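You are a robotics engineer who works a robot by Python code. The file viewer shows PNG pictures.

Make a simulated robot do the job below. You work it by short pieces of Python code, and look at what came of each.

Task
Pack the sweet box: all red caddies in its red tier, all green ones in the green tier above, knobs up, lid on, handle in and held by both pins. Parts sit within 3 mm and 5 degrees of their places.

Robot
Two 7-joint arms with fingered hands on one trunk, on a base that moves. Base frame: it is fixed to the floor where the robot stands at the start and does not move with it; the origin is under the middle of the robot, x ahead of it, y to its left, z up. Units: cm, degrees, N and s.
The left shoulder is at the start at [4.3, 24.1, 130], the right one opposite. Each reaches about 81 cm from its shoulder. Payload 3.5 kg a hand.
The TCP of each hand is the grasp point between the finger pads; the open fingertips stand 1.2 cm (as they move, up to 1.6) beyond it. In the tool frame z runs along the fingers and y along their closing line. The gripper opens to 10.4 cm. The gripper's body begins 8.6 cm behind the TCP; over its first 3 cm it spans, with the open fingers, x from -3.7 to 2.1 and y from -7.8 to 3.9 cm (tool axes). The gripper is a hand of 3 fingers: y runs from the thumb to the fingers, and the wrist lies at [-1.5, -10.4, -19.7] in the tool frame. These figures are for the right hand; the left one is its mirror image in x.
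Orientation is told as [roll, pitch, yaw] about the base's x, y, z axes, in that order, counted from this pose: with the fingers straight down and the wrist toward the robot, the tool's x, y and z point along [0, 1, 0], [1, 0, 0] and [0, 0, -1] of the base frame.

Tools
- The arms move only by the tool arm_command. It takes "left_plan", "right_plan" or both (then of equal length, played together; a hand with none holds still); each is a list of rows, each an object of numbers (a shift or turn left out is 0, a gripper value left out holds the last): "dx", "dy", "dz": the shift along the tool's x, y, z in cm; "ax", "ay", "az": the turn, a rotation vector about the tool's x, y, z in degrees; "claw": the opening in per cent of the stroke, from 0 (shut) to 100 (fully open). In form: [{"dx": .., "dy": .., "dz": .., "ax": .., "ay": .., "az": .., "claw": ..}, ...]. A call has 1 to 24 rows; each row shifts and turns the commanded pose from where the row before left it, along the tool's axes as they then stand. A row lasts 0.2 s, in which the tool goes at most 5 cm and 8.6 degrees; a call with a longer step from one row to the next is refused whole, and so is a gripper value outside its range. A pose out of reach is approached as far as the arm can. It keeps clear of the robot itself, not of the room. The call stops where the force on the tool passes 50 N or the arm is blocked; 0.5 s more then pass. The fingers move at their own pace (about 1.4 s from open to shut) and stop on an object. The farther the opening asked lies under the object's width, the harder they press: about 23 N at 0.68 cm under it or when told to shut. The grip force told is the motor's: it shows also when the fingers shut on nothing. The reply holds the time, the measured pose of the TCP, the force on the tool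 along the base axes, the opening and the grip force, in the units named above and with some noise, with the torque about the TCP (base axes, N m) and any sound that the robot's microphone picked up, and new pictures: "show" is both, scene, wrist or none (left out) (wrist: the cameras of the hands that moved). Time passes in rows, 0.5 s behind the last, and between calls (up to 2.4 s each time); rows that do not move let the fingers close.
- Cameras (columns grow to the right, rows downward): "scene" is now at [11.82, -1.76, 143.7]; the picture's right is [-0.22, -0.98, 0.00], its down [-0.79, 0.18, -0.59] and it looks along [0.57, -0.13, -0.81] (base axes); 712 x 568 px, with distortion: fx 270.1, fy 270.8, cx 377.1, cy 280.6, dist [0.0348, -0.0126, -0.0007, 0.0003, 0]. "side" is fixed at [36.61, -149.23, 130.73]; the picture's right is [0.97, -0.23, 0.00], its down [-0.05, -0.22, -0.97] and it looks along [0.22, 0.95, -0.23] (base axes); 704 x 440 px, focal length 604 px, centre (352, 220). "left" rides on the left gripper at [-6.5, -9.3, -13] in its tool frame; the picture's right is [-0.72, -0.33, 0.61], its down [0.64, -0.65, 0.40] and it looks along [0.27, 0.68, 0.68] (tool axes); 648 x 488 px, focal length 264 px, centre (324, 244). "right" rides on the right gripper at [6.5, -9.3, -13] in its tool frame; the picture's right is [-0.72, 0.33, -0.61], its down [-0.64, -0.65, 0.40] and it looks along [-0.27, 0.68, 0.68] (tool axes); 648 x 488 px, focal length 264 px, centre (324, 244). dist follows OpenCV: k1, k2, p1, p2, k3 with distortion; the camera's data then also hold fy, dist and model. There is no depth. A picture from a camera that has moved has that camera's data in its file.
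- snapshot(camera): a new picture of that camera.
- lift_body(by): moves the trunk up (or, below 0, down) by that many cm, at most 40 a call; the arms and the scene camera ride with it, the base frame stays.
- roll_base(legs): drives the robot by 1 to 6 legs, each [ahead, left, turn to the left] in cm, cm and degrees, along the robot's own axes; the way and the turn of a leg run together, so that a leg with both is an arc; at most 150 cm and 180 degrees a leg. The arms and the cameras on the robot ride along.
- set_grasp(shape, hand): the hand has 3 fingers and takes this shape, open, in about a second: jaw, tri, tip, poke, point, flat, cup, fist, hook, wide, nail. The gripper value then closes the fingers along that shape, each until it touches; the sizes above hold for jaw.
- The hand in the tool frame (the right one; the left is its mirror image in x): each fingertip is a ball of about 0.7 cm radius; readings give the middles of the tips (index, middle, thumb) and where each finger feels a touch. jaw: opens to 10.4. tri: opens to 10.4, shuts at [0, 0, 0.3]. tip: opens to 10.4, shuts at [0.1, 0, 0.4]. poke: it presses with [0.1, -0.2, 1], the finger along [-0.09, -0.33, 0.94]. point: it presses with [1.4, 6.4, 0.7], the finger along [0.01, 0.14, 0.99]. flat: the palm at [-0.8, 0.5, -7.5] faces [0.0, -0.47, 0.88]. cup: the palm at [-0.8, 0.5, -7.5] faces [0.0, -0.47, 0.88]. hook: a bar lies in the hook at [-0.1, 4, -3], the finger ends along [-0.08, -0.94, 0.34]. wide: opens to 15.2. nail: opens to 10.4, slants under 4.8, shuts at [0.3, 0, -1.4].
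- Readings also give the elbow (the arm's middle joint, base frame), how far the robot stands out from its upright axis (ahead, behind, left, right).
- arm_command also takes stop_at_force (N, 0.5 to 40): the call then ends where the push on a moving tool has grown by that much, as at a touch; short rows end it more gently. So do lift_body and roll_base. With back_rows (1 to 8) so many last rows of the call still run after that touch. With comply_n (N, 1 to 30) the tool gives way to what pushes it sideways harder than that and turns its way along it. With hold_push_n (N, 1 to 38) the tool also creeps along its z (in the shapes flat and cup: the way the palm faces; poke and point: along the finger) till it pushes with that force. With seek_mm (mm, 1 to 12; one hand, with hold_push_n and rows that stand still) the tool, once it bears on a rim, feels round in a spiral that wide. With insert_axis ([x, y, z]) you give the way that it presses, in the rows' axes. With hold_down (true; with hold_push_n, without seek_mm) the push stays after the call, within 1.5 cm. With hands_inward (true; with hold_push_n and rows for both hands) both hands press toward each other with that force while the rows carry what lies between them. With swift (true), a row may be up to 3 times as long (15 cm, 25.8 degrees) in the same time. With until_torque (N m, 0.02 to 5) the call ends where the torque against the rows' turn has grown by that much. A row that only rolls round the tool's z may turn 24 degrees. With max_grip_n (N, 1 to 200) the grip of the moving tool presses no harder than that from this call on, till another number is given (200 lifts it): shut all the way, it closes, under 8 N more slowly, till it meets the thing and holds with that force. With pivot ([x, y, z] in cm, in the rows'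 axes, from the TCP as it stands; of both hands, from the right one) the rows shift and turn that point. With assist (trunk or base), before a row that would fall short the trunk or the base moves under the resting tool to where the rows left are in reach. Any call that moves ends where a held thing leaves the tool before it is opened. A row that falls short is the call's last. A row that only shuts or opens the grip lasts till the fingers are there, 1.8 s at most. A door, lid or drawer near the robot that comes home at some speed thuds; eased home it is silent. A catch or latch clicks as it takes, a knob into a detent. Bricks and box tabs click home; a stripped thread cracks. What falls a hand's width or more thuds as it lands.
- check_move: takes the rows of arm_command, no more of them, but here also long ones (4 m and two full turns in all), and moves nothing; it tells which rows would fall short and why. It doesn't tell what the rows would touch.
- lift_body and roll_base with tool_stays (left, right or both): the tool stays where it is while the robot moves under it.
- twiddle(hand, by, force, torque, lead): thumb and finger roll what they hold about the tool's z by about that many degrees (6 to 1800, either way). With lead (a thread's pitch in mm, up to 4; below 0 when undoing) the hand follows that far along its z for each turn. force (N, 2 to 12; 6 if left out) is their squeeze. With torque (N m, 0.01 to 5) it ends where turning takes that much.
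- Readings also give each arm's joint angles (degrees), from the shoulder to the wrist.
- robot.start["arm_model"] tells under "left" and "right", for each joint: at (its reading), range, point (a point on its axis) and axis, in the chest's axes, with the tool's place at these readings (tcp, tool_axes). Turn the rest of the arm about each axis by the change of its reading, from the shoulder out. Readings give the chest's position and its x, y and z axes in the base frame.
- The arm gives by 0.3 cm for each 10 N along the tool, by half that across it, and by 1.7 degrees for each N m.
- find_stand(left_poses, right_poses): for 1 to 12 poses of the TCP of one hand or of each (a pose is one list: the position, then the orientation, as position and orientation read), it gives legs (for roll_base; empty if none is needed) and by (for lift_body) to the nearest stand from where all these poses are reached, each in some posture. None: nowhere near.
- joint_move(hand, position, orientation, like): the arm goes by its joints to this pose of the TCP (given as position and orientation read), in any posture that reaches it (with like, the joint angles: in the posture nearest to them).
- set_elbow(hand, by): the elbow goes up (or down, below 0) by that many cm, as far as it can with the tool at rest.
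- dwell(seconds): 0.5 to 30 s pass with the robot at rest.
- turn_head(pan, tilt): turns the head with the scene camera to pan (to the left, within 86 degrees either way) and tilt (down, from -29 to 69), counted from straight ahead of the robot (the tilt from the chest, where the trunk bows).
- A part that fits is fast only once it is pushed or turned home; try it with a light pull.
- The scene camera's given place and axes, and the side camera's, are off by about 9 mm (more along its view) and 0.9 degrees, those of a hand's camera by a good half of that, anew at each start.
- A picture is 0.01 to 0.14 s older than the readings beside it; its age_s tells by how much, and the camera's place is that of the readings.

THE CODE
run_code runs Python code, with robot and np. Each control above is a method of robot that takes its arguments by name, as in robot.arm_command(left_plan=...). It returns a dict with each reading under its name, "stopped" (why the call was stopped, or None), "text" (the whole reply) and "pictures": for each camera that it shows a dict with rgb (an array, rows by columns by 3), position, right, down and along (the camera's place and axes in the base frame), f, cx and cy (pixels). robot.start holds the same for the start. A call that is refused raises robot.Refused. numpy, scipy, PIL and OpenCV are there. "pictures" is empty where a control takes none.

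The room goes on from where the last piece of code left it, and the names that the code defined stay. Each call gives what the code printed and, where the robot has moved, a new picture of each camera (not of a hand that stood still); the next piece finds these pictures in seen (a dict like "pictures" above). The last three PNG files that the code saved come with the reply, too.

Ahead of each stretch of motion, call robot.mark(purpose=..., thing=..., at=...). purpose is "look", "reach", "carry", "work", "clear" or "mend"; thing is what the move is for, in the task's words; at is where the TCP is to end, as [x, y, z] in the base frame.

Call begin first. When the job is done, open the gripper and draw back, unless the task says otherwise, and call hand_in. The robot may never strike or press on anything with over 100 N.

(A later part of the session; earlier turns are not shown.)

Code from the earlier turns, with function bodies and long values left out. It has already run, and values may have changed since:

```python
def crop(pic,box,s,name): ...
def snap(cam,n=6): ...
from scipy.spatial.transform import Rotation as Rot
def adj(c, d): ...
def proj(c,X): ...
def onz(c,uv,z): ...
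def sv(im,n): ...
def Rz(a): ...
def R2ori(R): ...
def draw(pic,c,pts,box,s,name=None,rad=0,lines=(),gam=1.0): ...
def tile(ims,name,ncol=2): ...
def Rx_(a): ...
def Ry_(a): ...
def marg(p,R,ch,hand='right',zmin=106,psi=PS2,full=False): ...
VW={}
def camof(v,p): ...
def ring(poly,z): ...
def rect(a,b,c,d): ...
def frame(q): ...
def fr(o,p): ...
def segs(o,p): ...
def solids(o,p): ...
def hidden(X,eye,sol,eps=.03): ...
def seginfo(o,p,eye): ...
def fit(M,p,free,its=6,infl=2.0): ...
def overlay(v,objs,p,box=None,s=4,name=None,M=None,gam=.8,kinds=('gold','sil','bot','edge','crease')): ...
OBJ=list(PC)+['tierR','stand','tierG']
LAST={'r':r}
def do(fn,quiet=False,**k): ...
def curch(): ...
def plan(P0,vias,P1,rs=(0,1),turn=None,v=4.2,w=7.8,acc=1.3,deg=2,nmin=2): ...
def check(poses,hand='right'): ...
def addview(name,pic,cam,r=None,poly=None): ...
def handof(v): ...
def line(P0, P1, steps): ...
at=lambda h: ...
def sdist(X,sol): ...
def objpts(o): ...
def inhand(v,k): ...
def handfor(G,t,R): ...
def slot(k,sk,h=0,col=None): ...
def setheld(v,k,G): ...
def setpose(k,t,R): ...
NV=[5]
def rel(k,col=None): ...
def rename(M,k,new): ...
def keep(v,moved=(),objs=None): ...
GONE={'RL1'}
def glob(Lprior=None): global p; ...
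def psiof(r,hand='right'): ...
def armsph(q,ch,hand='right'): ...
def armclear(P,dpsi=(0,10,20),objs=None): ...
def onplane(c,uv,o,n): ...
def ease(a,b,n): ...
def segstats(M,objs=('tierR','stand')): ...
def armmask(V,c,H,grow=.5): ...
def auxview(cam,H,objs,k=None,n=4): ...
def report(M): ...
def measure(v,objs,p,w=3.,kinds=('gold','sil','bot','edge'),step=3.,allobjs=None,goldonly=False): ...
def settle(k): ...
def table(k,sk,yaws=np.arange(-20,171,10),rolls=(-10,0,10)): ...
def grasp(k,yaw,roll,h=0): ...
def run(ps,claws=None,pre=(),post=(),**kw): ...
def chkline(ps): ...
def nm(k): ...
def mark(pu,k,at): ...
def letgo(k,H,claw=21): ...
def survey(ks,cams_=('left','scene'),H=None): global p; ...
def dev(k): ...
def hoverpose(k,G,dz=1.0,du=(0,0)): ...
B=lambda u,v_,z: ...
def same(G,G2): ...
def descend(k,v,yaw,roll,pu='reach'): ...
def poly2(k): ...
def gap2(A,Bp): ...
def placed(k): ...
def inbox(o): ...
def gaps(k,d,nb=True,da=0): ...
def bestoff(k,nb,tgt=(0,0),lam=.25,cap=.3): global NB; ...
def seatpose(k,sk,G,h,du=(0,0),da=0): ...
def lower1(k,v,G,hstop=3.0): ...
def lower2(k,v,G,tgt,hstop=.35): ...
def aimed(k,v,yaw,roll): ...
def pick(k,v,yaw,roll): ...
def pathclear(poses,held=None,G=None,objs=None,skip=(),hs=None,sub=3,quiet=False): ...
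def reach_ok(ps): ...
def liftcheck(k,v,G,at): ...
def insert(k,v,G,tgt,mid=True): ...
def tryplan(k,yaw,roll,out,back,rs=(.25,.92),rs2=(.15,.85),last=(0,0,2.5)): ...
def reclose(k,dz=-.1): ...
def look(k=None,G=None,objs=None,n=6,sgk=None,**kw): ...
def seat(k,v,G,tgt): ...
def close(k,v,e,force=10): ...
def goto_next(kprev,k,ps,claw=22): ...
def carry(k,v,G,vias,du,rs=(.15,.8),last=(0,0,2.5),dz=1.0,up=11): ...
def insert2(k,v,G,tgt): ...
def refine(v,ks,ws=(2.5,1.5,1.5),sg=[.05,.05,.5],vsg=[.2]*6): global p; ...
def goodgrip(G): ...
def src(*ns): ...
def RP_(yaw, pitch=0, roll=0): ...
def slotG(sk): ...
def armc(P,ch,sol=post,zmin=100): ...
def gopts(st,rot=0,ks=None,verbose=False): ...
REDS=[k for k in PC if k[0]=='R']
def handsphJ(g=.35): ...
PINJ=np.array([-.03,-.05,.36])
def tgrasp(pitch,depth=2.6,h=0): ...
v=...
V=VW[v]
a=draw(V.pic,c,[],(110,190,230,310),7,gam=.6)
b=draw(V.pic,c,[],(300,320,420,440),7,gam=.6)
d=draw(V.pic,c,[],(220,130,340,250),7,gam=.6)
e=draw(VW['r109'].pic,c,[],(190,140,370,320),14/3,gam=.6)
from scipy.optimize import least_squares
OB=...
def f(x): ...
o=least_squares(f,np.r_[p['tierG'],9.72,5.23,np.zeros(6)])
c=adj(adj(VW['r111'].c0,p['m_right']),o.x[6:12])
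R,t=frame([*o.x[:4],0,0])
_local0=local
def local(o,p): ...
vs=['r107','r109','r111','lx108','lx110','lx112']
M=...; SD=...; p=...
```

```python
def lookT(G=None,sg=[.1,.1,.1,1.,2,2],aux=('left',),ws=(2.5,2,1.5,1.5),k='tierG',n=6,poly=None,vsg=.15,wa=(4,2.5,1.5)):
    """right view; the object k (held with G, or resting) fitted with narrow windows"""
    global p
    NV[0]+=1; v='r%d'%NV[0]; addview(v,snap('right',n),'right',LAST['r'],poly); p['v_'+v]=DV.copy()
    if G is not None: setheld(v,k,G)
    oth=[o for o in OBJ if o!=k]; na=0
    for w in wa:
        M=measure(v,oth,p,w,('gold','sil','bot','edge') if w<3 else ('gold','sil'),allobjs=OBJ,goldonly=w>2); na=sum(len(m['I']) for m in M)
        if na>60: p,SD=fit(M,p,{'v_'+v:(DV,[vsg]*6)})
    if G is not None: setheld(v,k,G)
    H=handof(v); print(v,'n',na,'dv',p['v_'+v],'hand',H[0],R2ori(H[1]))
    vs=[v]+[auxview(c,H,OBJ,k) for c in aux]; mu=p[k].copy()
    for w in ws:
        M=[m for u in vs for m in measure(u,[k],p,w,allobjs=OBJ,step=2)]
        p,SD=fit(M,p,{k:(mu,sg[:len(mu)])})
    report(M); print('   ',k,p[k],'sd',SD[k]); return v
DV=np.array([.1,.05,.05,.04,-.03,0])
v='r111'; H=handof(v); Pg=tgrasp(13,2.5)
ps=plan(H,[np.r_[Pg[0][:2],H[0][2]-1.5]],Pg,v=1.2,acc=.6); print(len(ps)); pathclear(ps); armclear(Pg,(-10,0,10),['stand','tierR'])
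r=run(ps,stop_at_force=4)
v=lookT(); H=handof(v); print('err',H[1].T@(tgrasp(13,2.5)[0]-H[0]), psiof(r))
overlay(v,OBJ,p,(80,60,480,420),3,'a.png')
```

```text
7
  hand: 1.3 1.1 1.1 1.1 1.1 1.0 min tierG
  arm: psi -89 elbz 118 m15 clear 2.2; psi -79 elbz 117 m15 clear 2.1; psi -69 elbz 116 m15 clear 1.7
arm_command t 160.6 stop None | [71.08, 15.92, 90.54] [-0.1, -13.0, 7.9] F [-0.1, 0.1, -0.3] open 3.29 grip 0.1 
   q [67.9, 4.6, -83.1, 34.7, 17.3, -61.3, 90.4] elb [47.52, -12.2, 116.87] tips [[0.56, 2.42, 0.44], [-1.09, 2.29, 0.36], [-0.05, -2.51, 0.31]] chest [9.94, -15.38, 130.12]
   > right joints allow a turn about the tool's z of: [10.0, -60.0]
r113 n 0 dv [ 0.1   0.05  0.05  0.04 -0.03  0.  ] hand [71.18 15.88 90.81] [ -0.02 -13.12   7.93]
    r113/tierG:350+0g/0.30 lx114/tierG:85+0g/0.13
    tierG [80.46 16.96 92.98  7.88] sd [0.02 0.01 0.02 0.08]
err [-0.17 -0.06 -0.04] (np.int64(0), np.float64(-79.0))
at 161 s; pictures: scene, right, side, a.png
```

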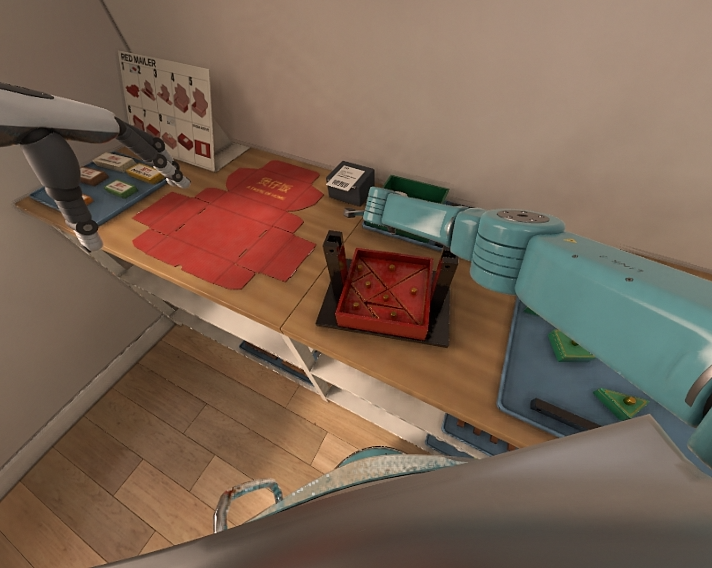

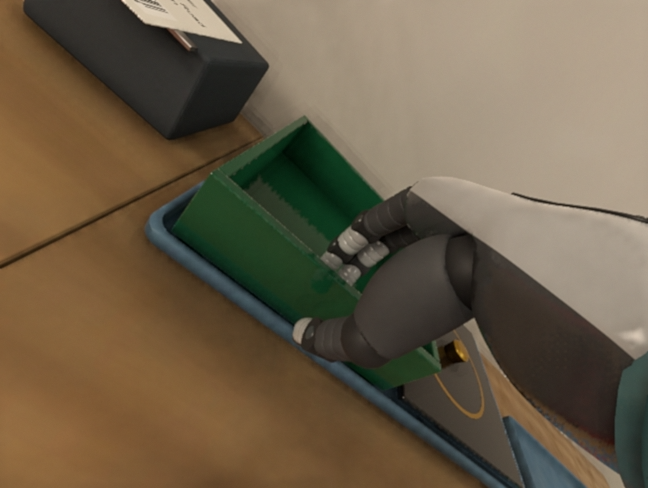

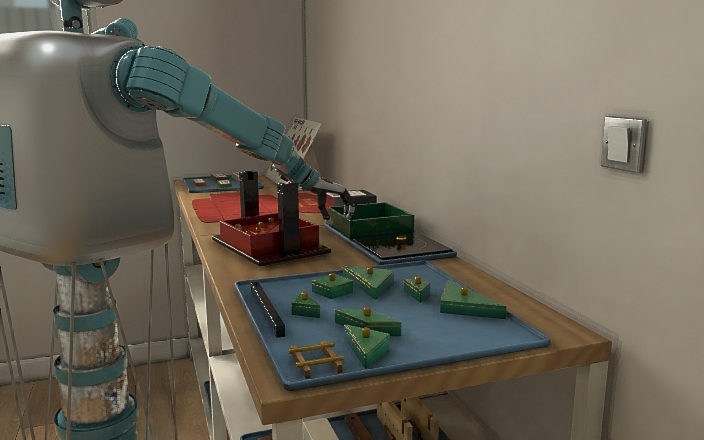

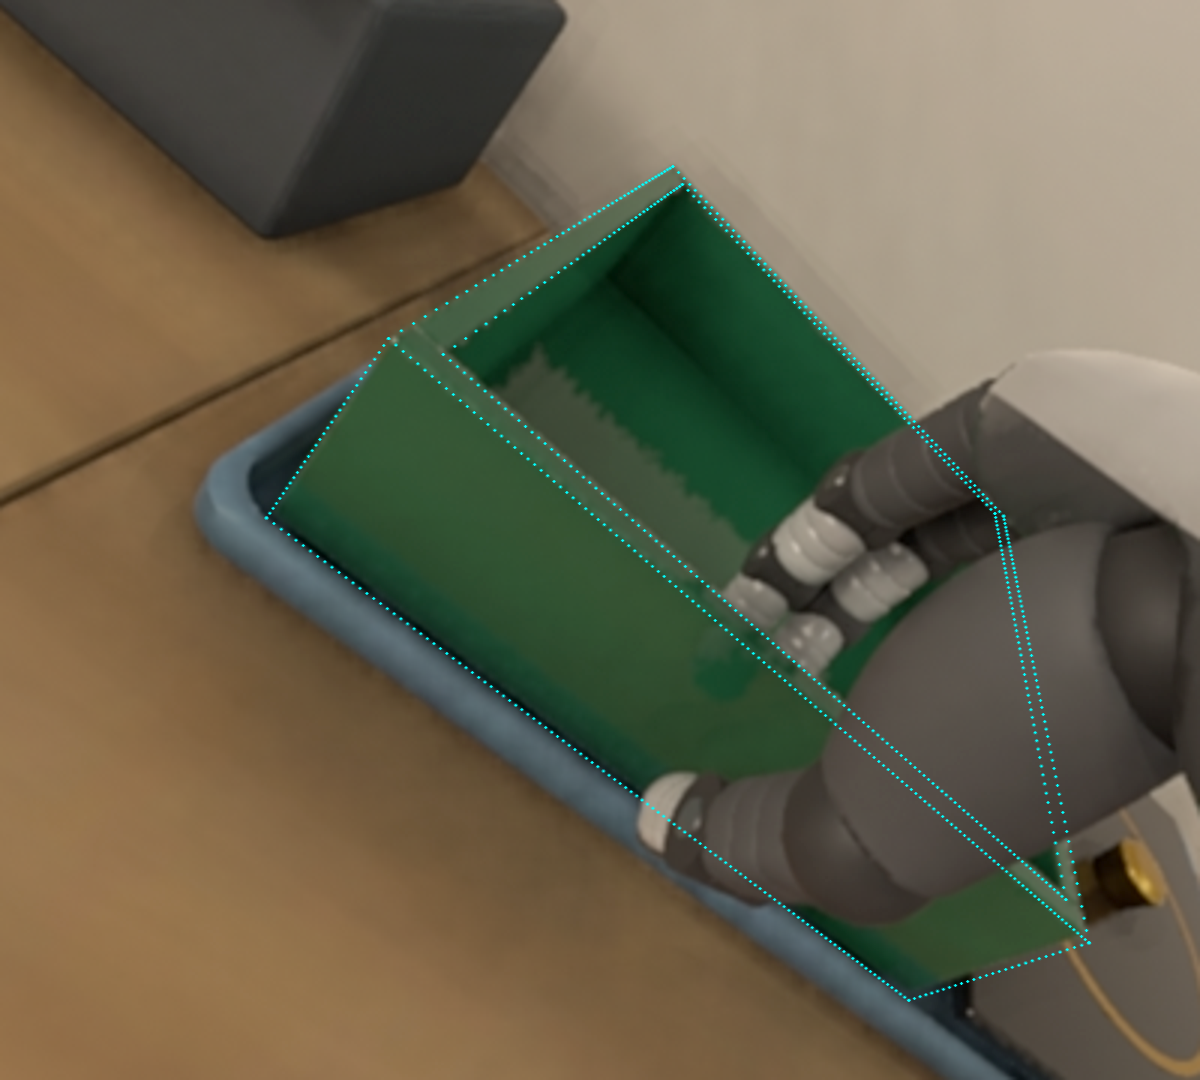

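```python
from scipy.ndimage import map_coordinates
def measureF(v,o,p,F,w=3.,step=2.,minc=.04,kinds=('sil','bot'),allobjs=None):
    """silhouette of o where the feature F (high inside the object) falls off"""
    V=VW[v]; c=camof(v,p); sol=[x for q in (allobjs or OBJ) for x in solids(q,p)]; S=segs(o,p); K=seginfo(o,p,c['t']); ctr=proj(c,S.reshape(-1,3).mean(0))
    I=[];T=[];UV=[];N=[];SG=[]; s=np.arange(-w-2,w+2.01,.25); Hh,Ww=F.shape
    for i,(sg,k) in enumerate(zip(S,K)):
        if k not in kinds or ((sg-c['t'])@c['R'][:,2]).min()<2: continue
        a=proj(c,sg); Ln=np.linalg.norm(a[1]-a[0]); 
        if Ln<8: continue
        t=np.linspace(0,1,int(min(Ln,600)/step)+2)[2:-2]; X=sg[0]+(sg[1]-sg[0])*t[:,None]; u=proj(c,X); d=proj(c,X+(sg[1]-sg[0])*1e-3)-u; d/=np.linalg.norm(d,axis=1)[:,None]; n=np.c_[d[:,1],-d[:,0]]
        n*=np.sign(((u-ctr)*n).sum(1))[:,None]; ok=~hidden(X,c['t'],sol)
        P_=u[:,None]+n[:,None]*s[None,:,None]-.5; ok&=(P_.min((1,2))>1)&(P_[...,0].max(1)<Ww-2)&(P_[...,1].max(1)<Hh-2)
        f=map_coordinates(F,[P_[...,1],P_[...,0]],order=1,mode='nearest'); mk=map_coordinates(V.mask.astype(float),[P_[...,1],P_[...,0]],order=0,mode='nearest').max(1); ok&=mk<.5
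        g=f[:,:-8]-f[:,8:]; sm=s[4:-4]
        for j in np.where(ok)[0]:
            m=g[j].argmax()
            if g[j,m]<minc or abs(sm[m])>w: continue
            ww=np.clip(g[j]-.5*g[j,m],0,None)*(abs(sm-sm[m])<1.8); x=(ww*sm).sum()/ww.sum()
            I.append(i);T.append(t[j]);UV.append(u[j]+n[j]*x);N.append(n[j]);SG.append(.3)
    if not I: return []
    return [dict(v=v,o=o,I=np.array(I),T=np.array(T),uv=np.array(UV),n=np.array(N),sig=np.array(SG),K=np.array(['sil']*len(I)))]
def green(v):
    f=VW[v].pic['rgbf']; return (f[...,1]-np.maximum(f[...,0],f[...,2])*.5-.25*(f[...,0]+f[...,2]))/255
def fitG(vs,mu,sg,ws=(5,3,2,1.5)):
    global p
    for w in ws:
        M=[m for u in vs for m in measureF(u,'tierG',p,green(u),w,minc=.02)]
        if w<1.6: M+=[m for u in vs for m in measure(u,['tierG'],p,1.2,kinds=('edge',),allobjs=OBJ,step=2)]
        p,SD=fit(M,p,{'tierG':(mu,sg)})
    report(M); print('    tierG',p['tierG'],'sd',SD['tierG']); return M
p['tierG']=np.array([80.65,17.01,92.82,7.89]); fitG(['r111'],p['tierG'].copy(),[.3,.3,.3,1]); fitG(['r113'],p['tierG'].copy(),[.3,.3,.3,1])
H=handof('r113'); print('err',H[1].T@(tgrasp(13,2.5)[0]-H[0]))
r=do('arm_command',right_plan=[{'claw':0}],max_grip_n=200); print(r.get('right_touch'),r['right_ft_torque'])
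def newview(n=6,poly=None):
    NV[0]+=1; v='r%d'%NV[0]; addview(v,snap('right',n),'right',LAST['r'],poly); p['v_'+v]=DV.copy(); return v
v=newview(); p['tierG']=np.r_[p['tierG'],0,0]; GONE.add('tierG'); M=fitG([v],p['tierG'].copy(),[.3,.3,.3,1.5,1.5,1.5],ws=(7,5,3,2,1.5)); G=inhand(v,'tierG'); print(G[0])
overlay(v,OBJ,p,(80,60,480,420),3,'a.png')
```

```text
r111/tierG:280+0g/0.22 r111/tierG:119+0g/0.25
    tierG [80.72 17.02 92.76  7.84] sd [0.01 0.01 0.01 0.04]
    r113/tierG:254+0g/0.22 r113/tierG:111+0g/0.21
    tierG [80.69 17.   92.92  7.79] sd [0.01 0.   0.01 0.04]
err [-0.14  0.15  0.07]
arm_command t 162.4 stop None | [71.1, 15.89, 90.55] [0.0, -13.0, 7.8] F [0.39, 0.0, 0.23] open 0.17 grip 22.7 
   q [67.9, 4.6, -83.1, 34.7, 17.3, -61.4, 90.4] elb [47.6, -12.47, 117.23] tips [[0.67, 0.51, 0.41], [-1.04, 0.72, 0.37], [-0.02, -0.87, 0.24]] chest [9.94, -15.4, 130.11]
   > right_touch: [[0.64, 0.31, 0.31], [-1.05, 0.32, 0.29], [0.02, -0.46, 0.43]]
   > right joints allow a turn about the tool's z of: [10.0, -60.0]
[[0.64, 0.31, 0.31], [-1.05, 0.32, 0.29], [0.02, -0.46, 0.43]] [0.03, 0.04, -0.06]
    r115/tierG:260+0g/0.12 r115/tierG:47+0g/0.29
    tierG [80.49 16.97 92.95  7.96  0.06  0.44] sd [0.01 0.01 0.01 0.05 0.07 0.06]
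[-0.17  9.59  0.04]
at 162 s; pictures: scene, right, side, a.png
```

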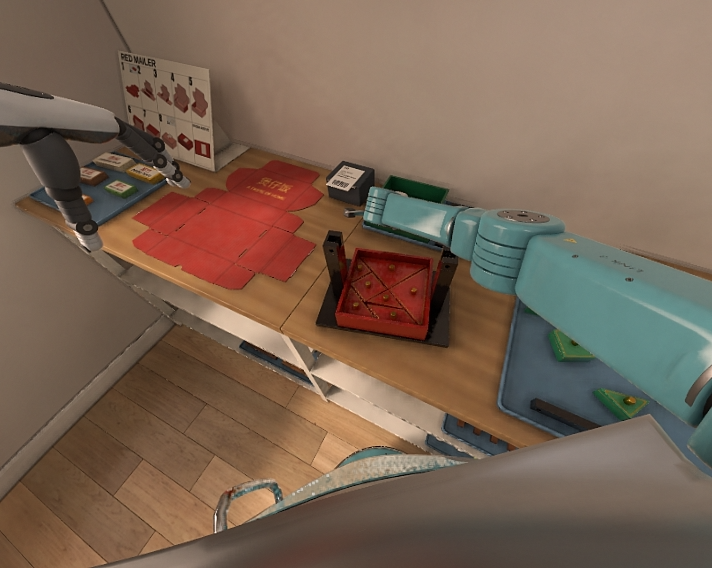

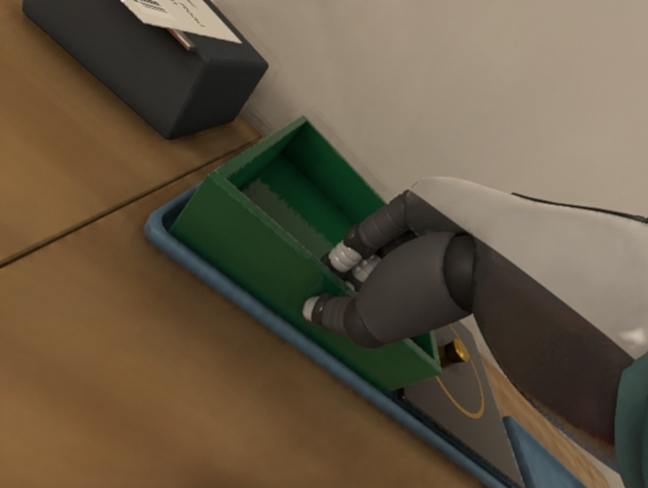

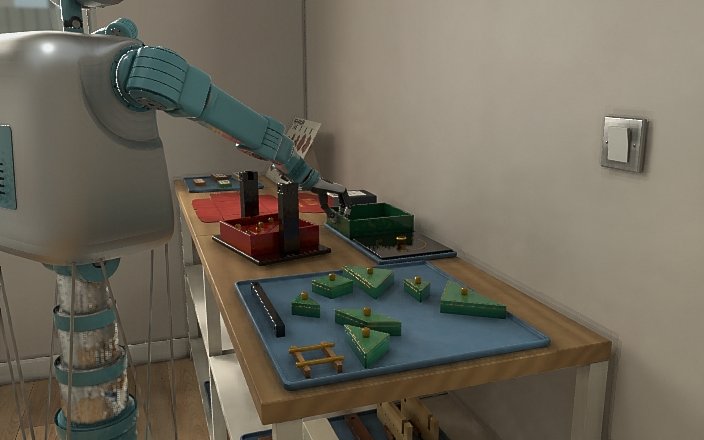

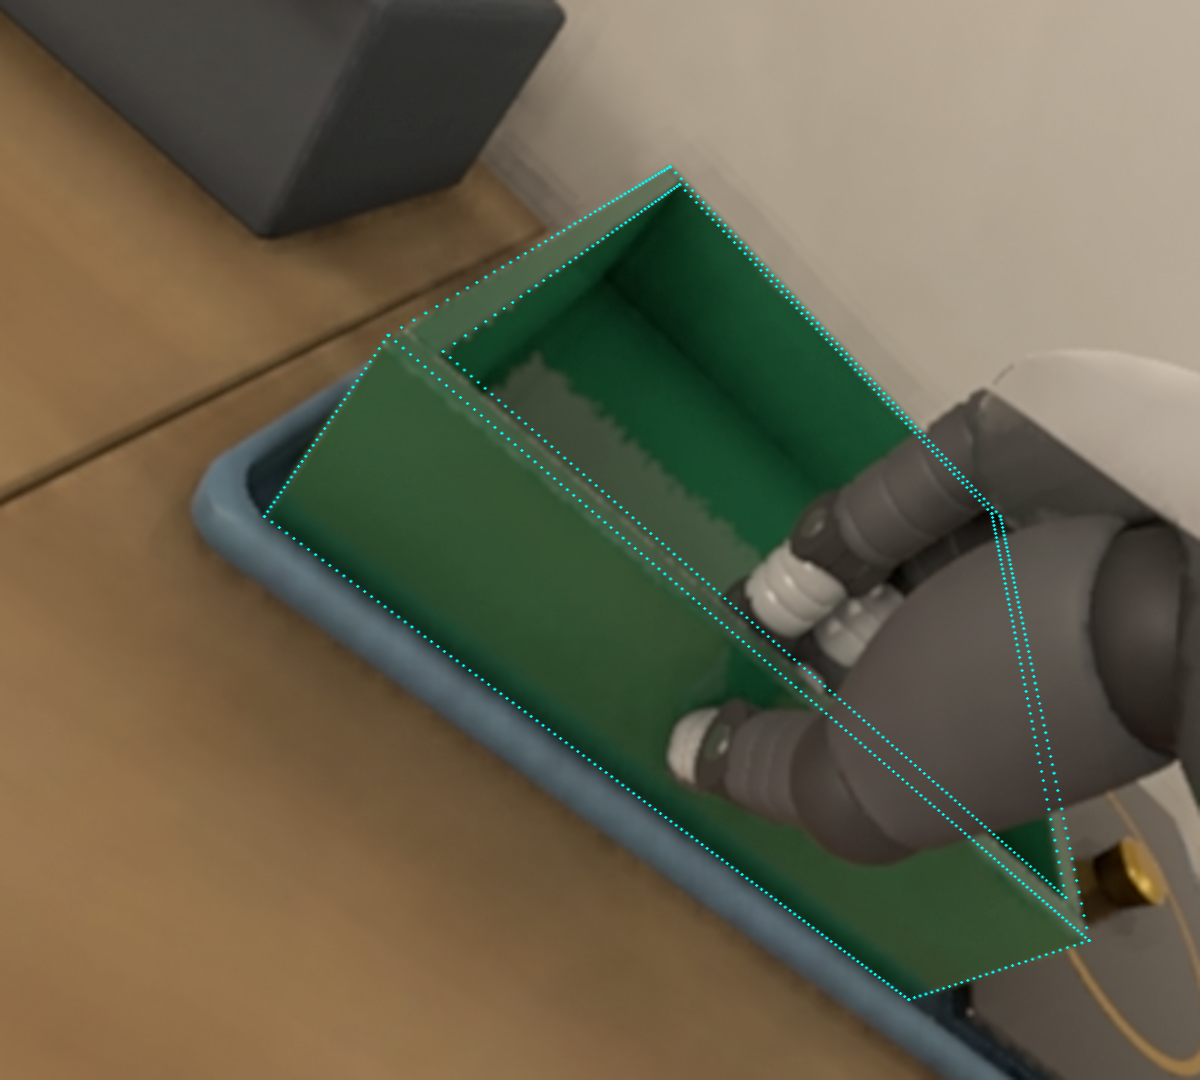

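```python
H=handof(v); PT=B(-9.38,0,96.4); mark('carry','green tier',PT)
r=run(plan(H,[],(H[0]+[0,0,2.5],H[1]),v=1.0,acc=.5)); print(r['right_ft_torque'])
v=newview(); setheld(v,'tierG',G); q0=p['tierG'].copy(); print(q0)
im0=overlay(v,OBJ,p,(80,60,480,420),3)
sv(im0,'a.png'); crop(snap('side',4),(300,170,460,270),8,'b.png')
```

```text
arm_command t 163.6 stop None | [71.12, 15.83, 93.1] [-0.1, -12.8, 7.9] F [0.7, -0.8, -2.2] open 0.14 grip 22.7 
   q [69.4, 8.3, -81.8, 42.8, 18.1, -66.4, 89.2] elb [49.17, -13.22, 118.02] tips [[0.73, 0.7, 0.45], [-1.01, 0.84, 0.44], [-0.11, -0.97, 0.16]] chest [9.97, -15.38, 130.11]
   > right_touch: [[0.69, 0.22, 0.23], [-0.98, 0.39, 0.29], [0.04, -0.48, 0.35]]
   > right joints allow a turn about the tool's z of: [10.0, -60.0]
[-0.01, 0.17, -0.05]
[80.52 16.96 95.23  8.03  0.01  0.65]
at 164 s; pictures: scene, right, side, a.png, b.png
```

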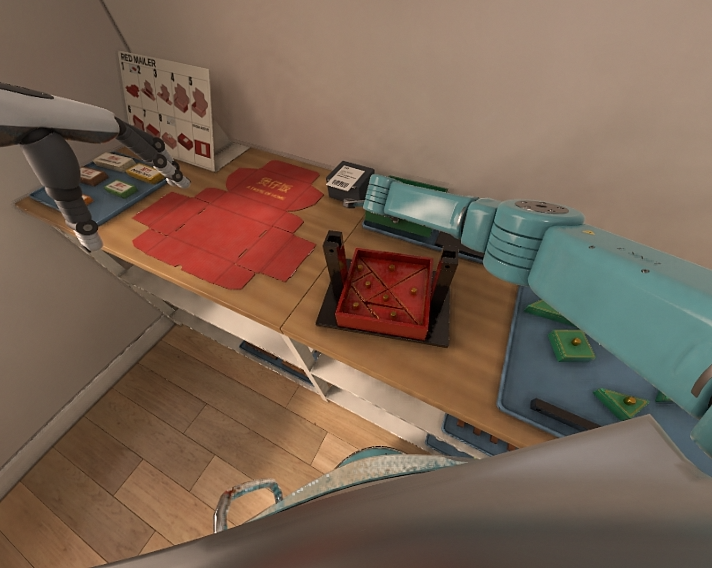

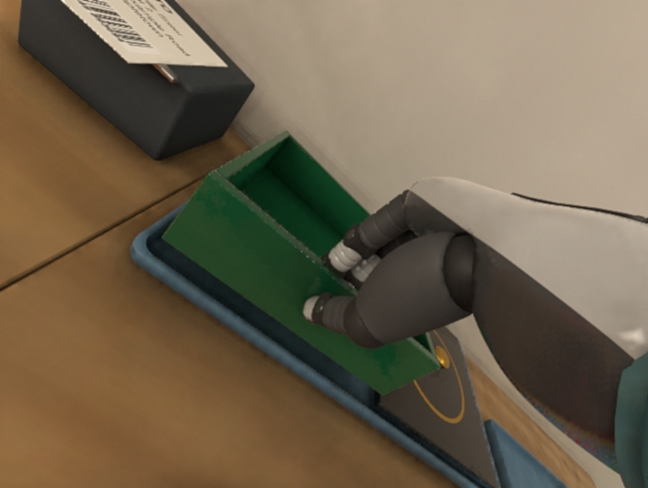

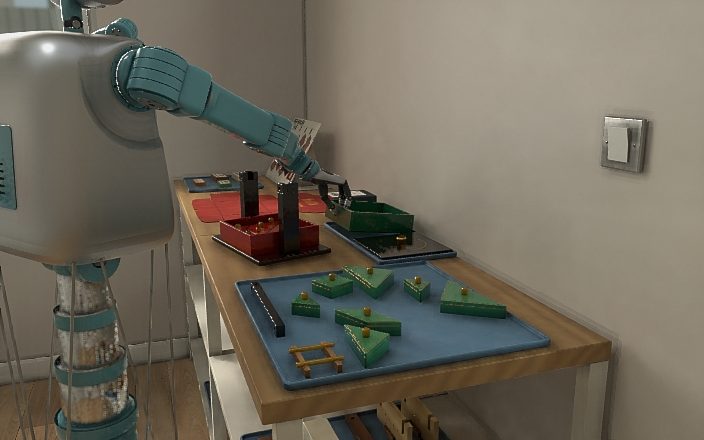

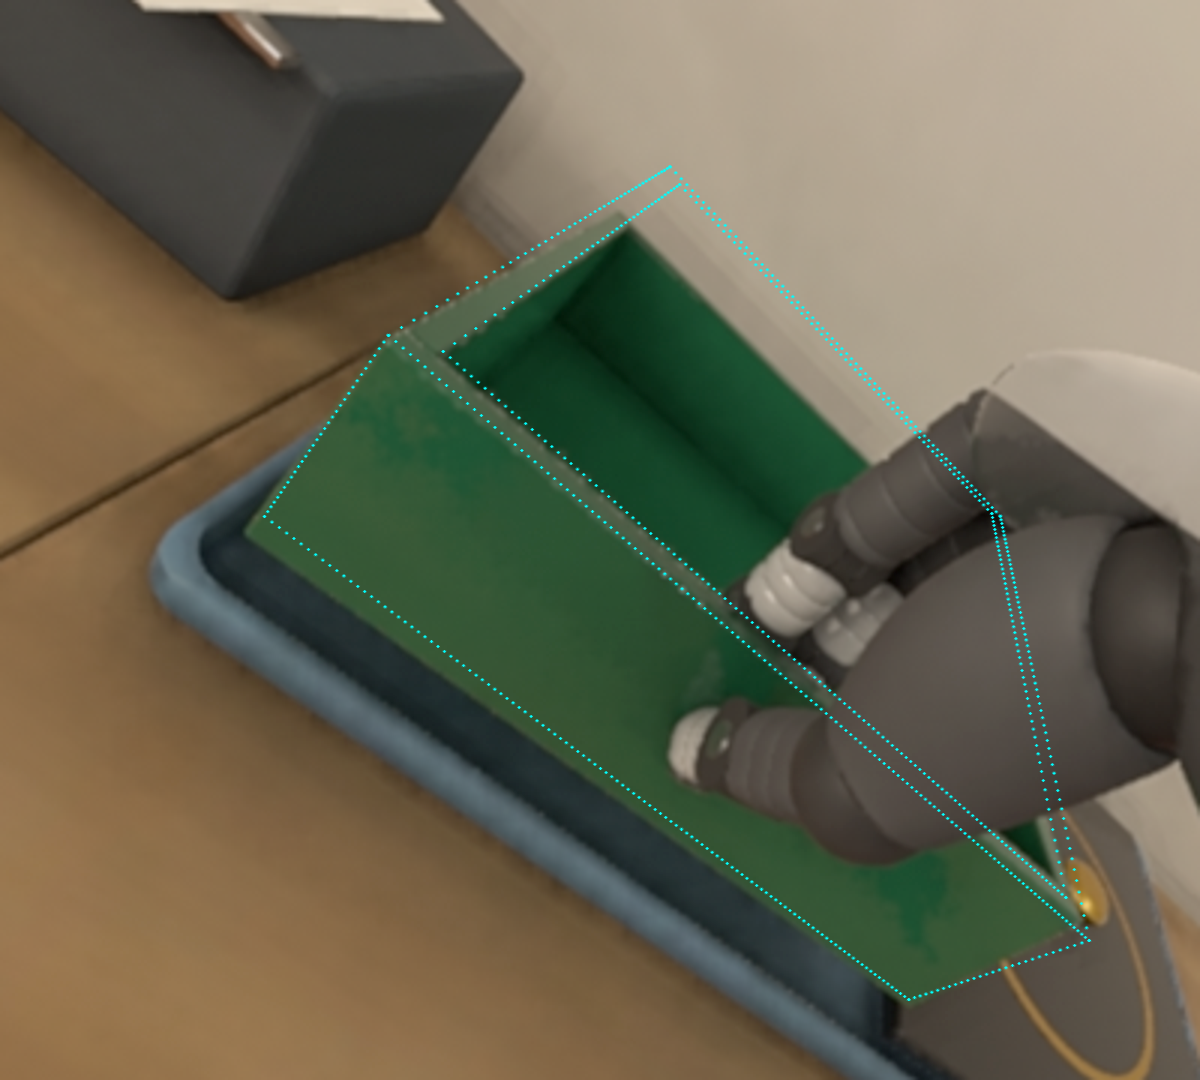

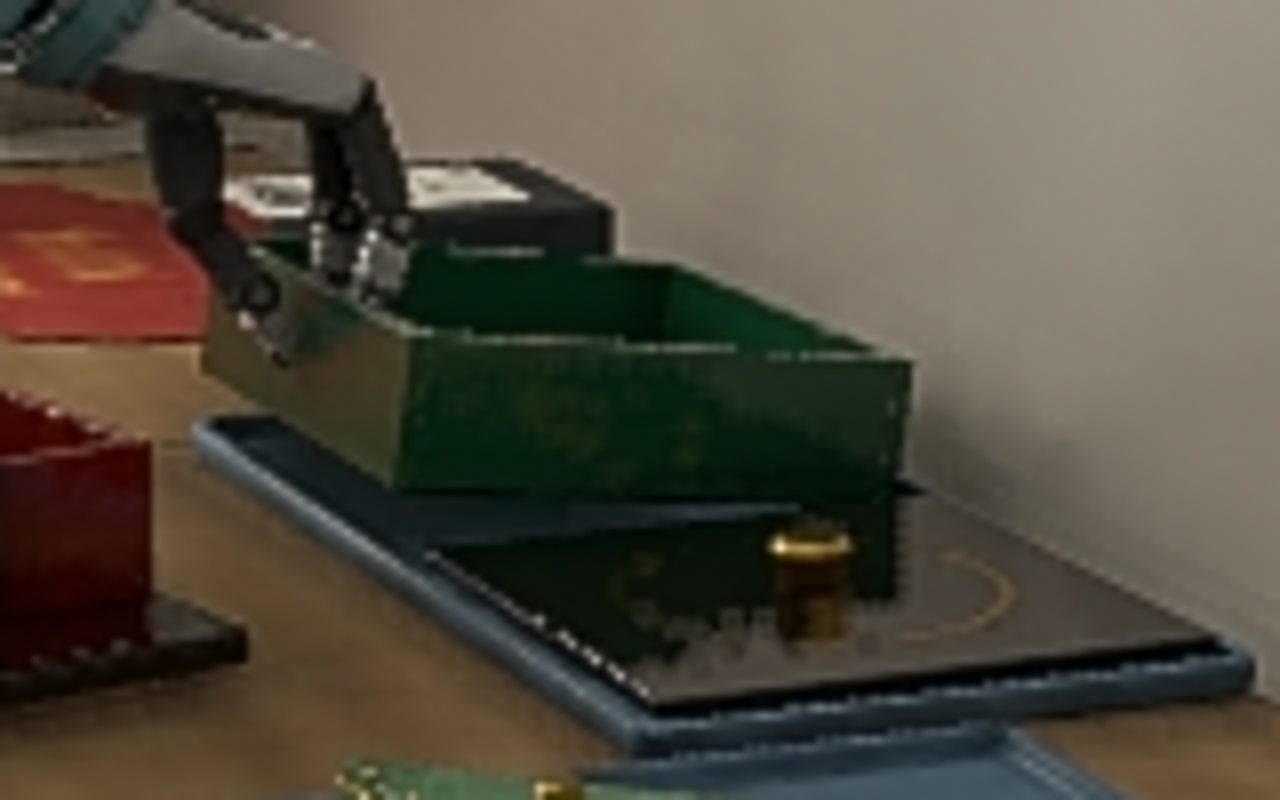

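```python
def tiltG(v,G,ang):
    # turn the held tier about the pinch's x axis
    Rr=Rx_(np.radians(ang)); setheld(v,'tierG',(PINJ+Rr@(G[0]-PINJ),Rr@G[1]))
def fitT(v,G,angs=np.arange(-6,16,1.5),vs=()):
    best=[]
    for a in angs:
        tiltG(v,G,a); M=measureF(v,'tierG',p,green(v),3,minc=.02); best.append((len(M[0]['I']) if M else 0,a))
    a=max(best)[1]; tiltG(v,G,a); fitG([v,*vs],p['tierG'].copy(),[.3,.3,.3,2,2,2],ws=(5,3,2,1.5)); G2=inhand(v,'tierG'); R,t=fr('tierG',p); H=handof(v)
    X=np.array([[a,b,-5.29] for a in (-9.74,9.74) for b in (9.74,-9.74)])@R.T+t
    print('   change in hand',Rot.from_matrix(G2[1]@G[1].T).as_rotvec(degrees=True),'pinch in tier',R.T@(H[0]+H[1]@PINJ-t),'bottom corners z',X[:,2]); return G2
G2=fitT(v,G); overlay(v,OBJ,p,(80,60,480,420),3,'a.png')
Fs=[robot.snapshot(camera='side') for i in range(1)]; print([k for k in Fs[0].keys()])
```

```text
r116/tierG:259+0g/0.09 r116/tierG:91+0g/0.27
    tierG [80.68 17.21 93.9   9.33 -1.29  7.98] sd [0.01 0.   0.01 0.05 0.06 0.05]
   change in hand [ 7.44  0.12 -1.31] pinch in tier [-9.26  0.14 -2.46] bottom corners z [90.04 90.03 87.3  87.29]
['stopped', 'text', 'taken', 'pictures']
at 164 s; pictures: a.png
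```

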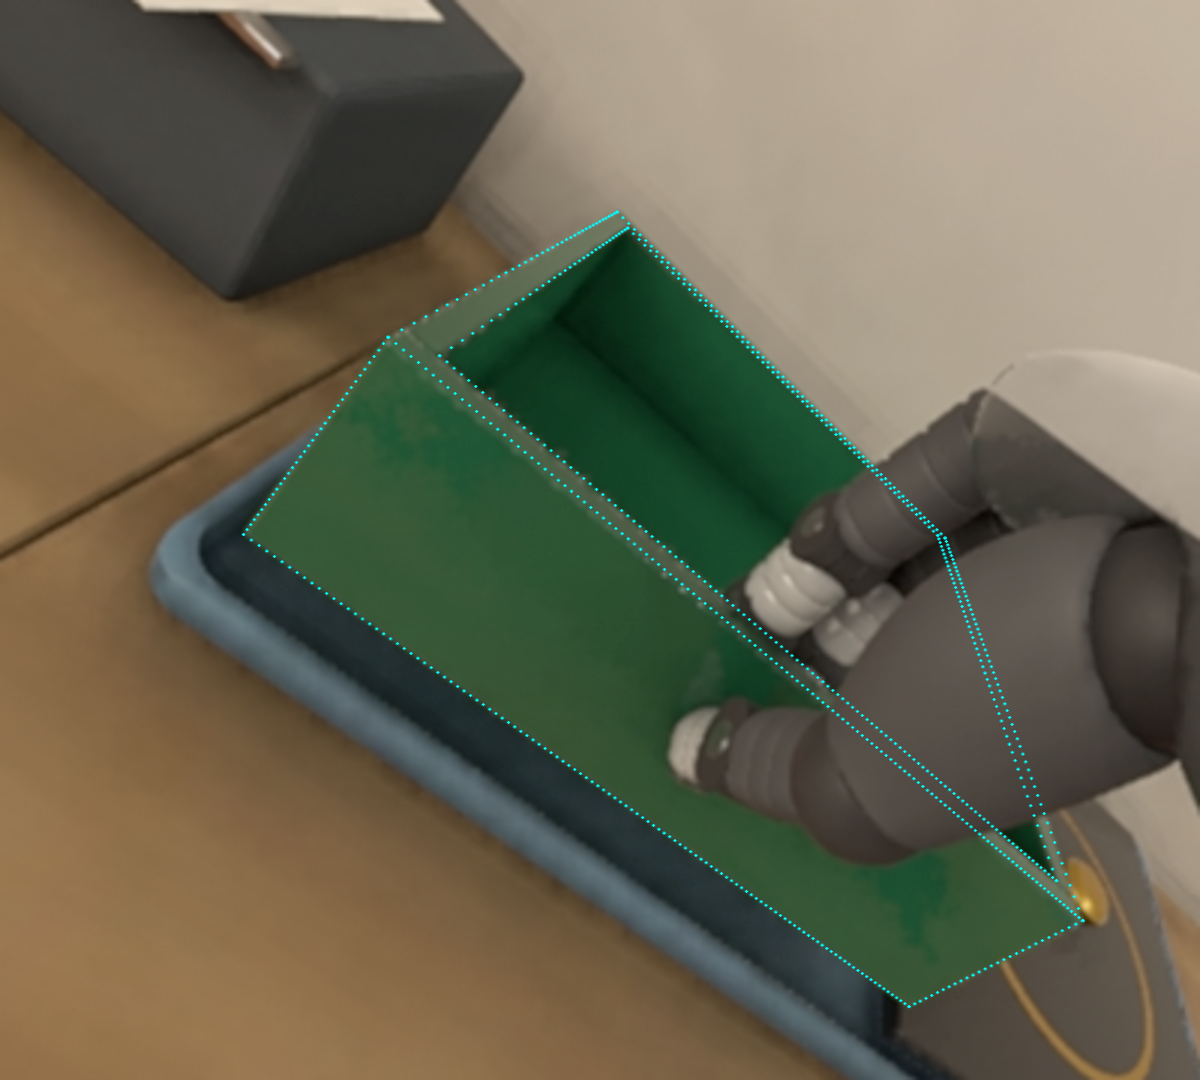

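```python
HS=handsphJ(.2); H=handof(v); c0=H[0]+H[1]@PINJ; R1=H[1]@Rx_(np.radians(-8)); P1=(c0+[-.3,0,3]-R1@PINJ,R1)
ps=plan(H,[],P1,v=1.0,acc=.5,w=3); pathclear(ps,'tierG',G2); armclear(P1,(-10,0,10),['stand','tierR'])
r=run(ps,post=[{},{}]); print(r['right_ft_torque'])
v=newview(); G3=fitT(v,G2); overlay(v,OBJ,p,(80,60,480,420),3,'a.png'); crop(snap('side',4),(300,160,460,260),8,'b.png')
```

```text
hand: 1.7 1.6 1.4 1.2 1.1 1.1 min stand
  held: 8.3 8.3 8.3 8.3 8.4 8.4 min RL2
  arm: psi -88 elbz 119 m34 clear 2.7; psi -78 elbz 118 m34 clear 2.6; psi -68 elbz 116 m33 clear 2.4
arm_command t 165.3 stop None | [70.92, 15.95, 96.07] [0.0, -20.7, 7.7] F [-0.13, 0.17, -3.02] open 0.17 grip 23.3 
   q [71.2, 11.4, -86.8, 53.2, 12.8, -73.5, 96.7] elb [50.68, -14.64, 118.43] tips [[0.73, 0.7, 0.45], [-1.08, 0.93, 0.38], [-0.11, -0.97, 0.16]] chest [10.02, -15.33, 130.01]
   > right_touch: [[0.66, 0.29, 0.19], [-1.14, 0.55, 0.3], [0.03, -0.53, 0.35]]
   > right joints allow a turn about the tool's z of: [20.0, -70.0]
[-0.05, 0.32, -0.02]
    r117/tierG:257+0g/0.14 r117/tierG:114+0g/0.45
    tierG [80.34 17.85 97.44 12.66 -1.52  5.17] sd [0.01 0.01 0.01 0.05 0.06 0.05]
   change in hand [ 5.19  0.71 -3.39] pinch in tier [-9.26  0.15 -2.45] bottom corners z [93.03 93.15 91.21 91.32]
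at 165 s; pictures: scene, right, side, a.png, b.png
```

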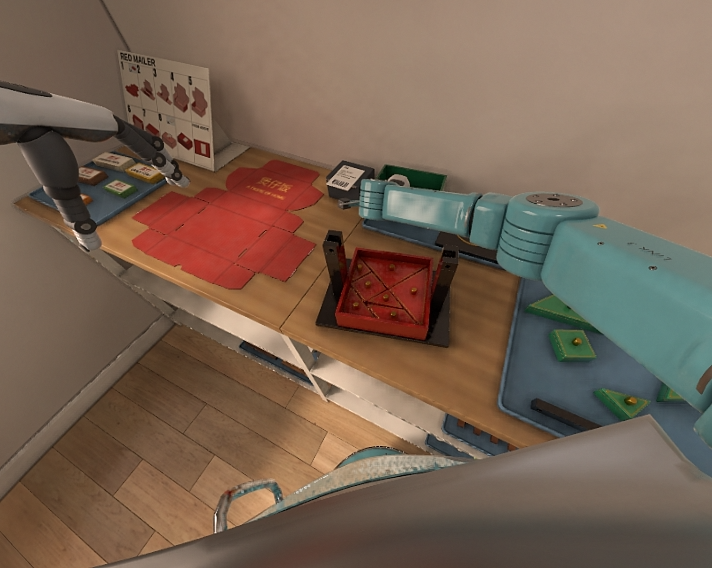

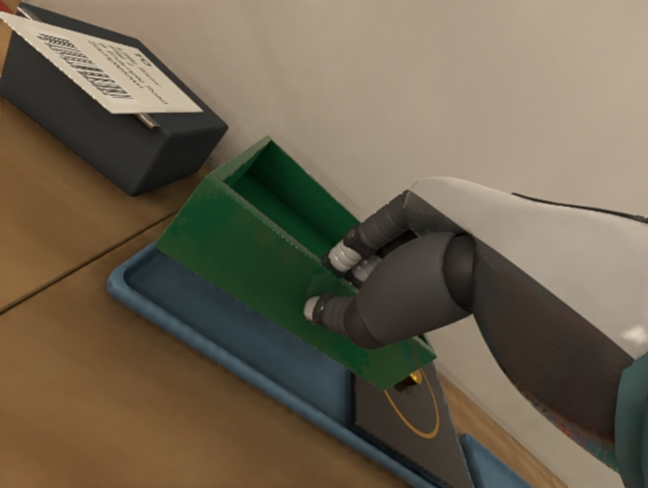

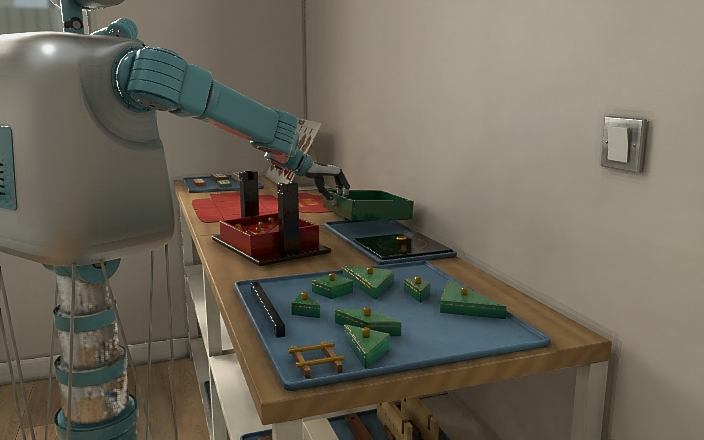

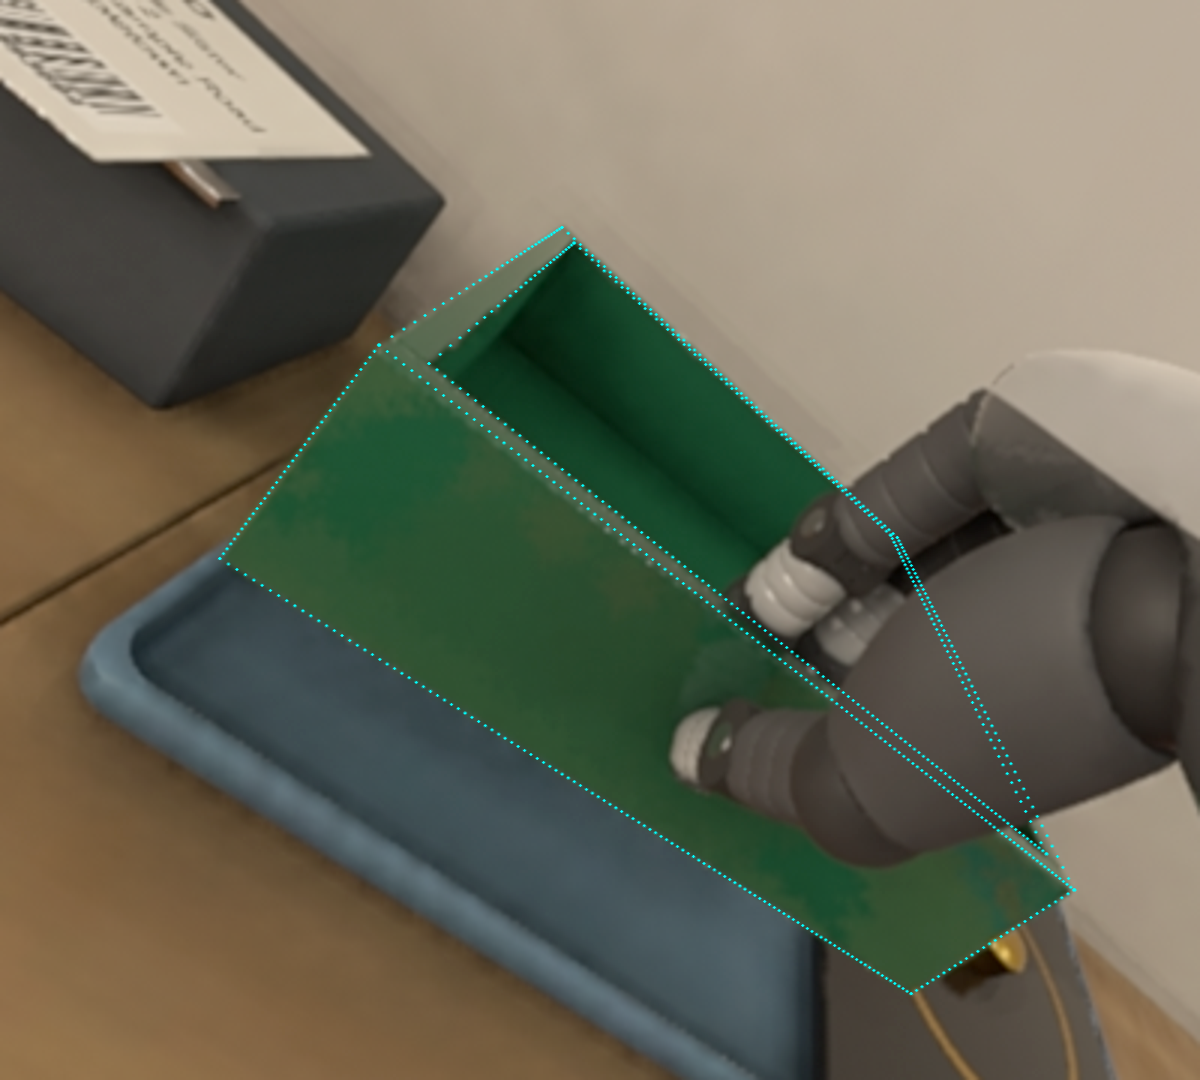

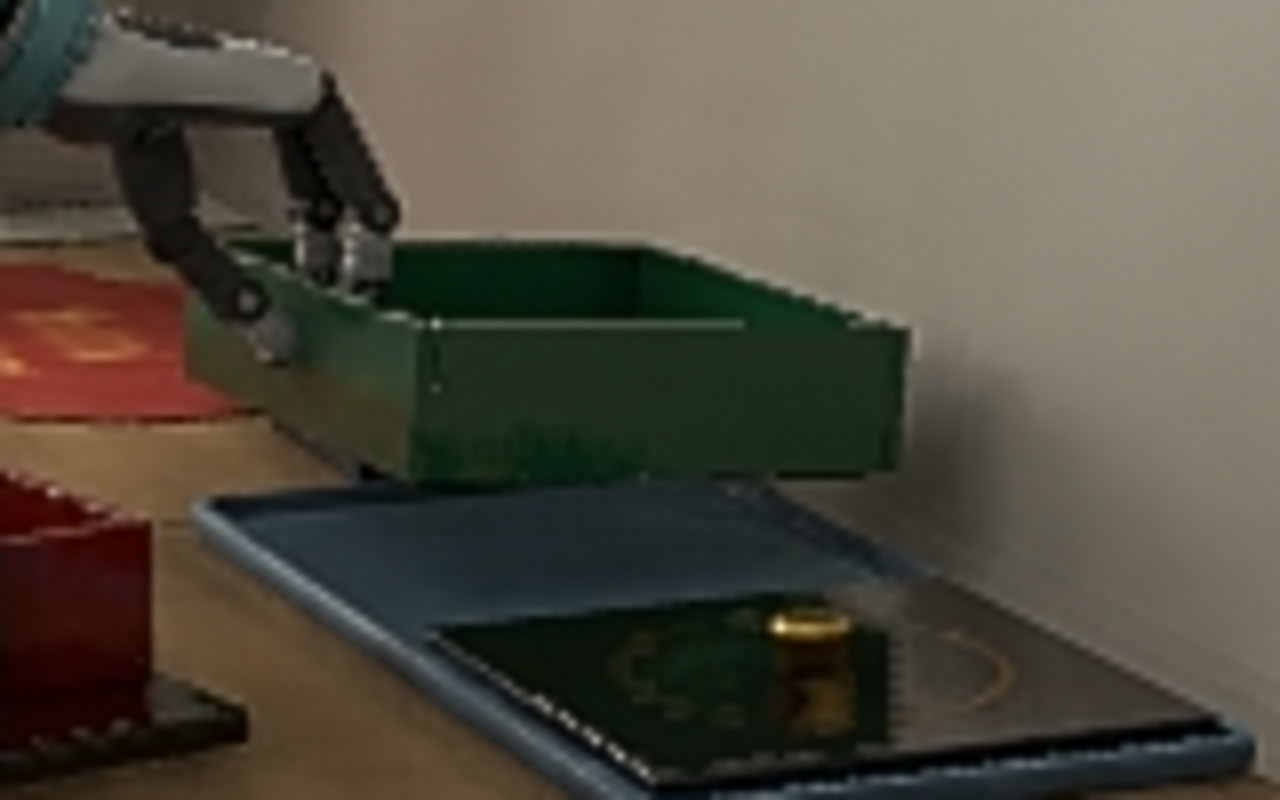

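```python
G=G3; rimR=p['tierR'][2]; Rt,tt=fr('tierR',p); HG=5.27
def tpose(G,u,h,dv=0,da=0,tilt=0):
    """hand pose with the green tier's centre at u, its wall's foot h above the red rim"""
    return handfor(G,B(u,dv,rimR+HG+h),Rt@Rz(da)@Ry_(np.radians(tilt)))
OBJ2=[o for o in OBJ if o not in REDS]
H=handof(v)
for u,h in [(24,4.5),(13,4.5),(6,3),(0,2),(0,0)]:
    P_=tpose(G,u,h); print(u,h,P_[0],R2ori(P_[1]),marg(*P_,curch(),zmin=100))
ps=plan(H,[tpose(G,27,5.5)[0],tpose(G,21,5.5)[0]],tpose(G,13.3,4),rs=(0,.5),v=2.2,acc=.6,w=3.5); print(len(ps)); pathclear(ps,'tierG',G,objs=OBJ2)
ps2=line(ps[-1],tpose(G,0,1.5),np.linspace(0,1,8)); pathclear(ps2,'tierG',G,objs=OBJ2)
print(check(ps+ps2[1:]+[tpose(G,0,0)]))
for P_ in ps[::3]: armclear(P_,(0,15),['stand'])
```

```text
24 4.5 [ 63.91  12.23 101.06] [  0.97 -26.14  15.8 ] 29.84624257212073
13 4.5 [ 53.64   8.3  101.06] [  0.97 -26.14  15.8 ] 16.208964696520695
6 3 [47.1   5.79 99.56] [  0.97 -26.14  15.8 ] 10.62760083491294
0 2 [41.5   3.64 98.56] [  0.97 -26.14  15.8 ] 9.627776910980401
0 0 [41.5   3.64 96.56] [  0.97 -26.14  15.8 ] 7.2023361166221775
15
  hand: 1.0 1.1 1.3 1.7 1.1 1.1 1.9 1.9 1.7 1.4 1.4 3.1 4.4 5.1 min stand
  held: 10.2 9.8 9.1 8.1 7.3 5.9 5.4 5.3 5.1 4.7 3.8 2.4 1.7 1.4 min stand
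  hand: 5.4 6.1 5.4 4.4 4.0 3.6 3.3 min tierR
  held: 0.3 0.3 0.3 0.3 0.3 0.3 0.3 min stand
every row is in reach
right fingertips at the last pose, as now bent (base frame): [[41.9, 4.6, 96.3], [42.5, 2.9, 96.3], [40.6, 3.5, 95.7]]
  arm: psi -82 elbz 118 m33 clear 2.6; psi -67 elbz 116 m33 clear 2.3
  arm: psi -82 elbz 119 m35 clear 3.3; psi -67 elbz 116 m35 clear 3.1
  arm: psi -82 elbz 119 m26 clear 5.6; psi -67 elbz 115 m25 clear 4.8
  arm: psi -82 elbz 119 m15 clear 5.7; psi -67 elbz 114 m15 clear 4.0
  arm: psi -82 elbz 118 m7 clear 5.5; psi -67 elbz 113 m7 clear 4.1
at 165 s; pictures: scene, side
```

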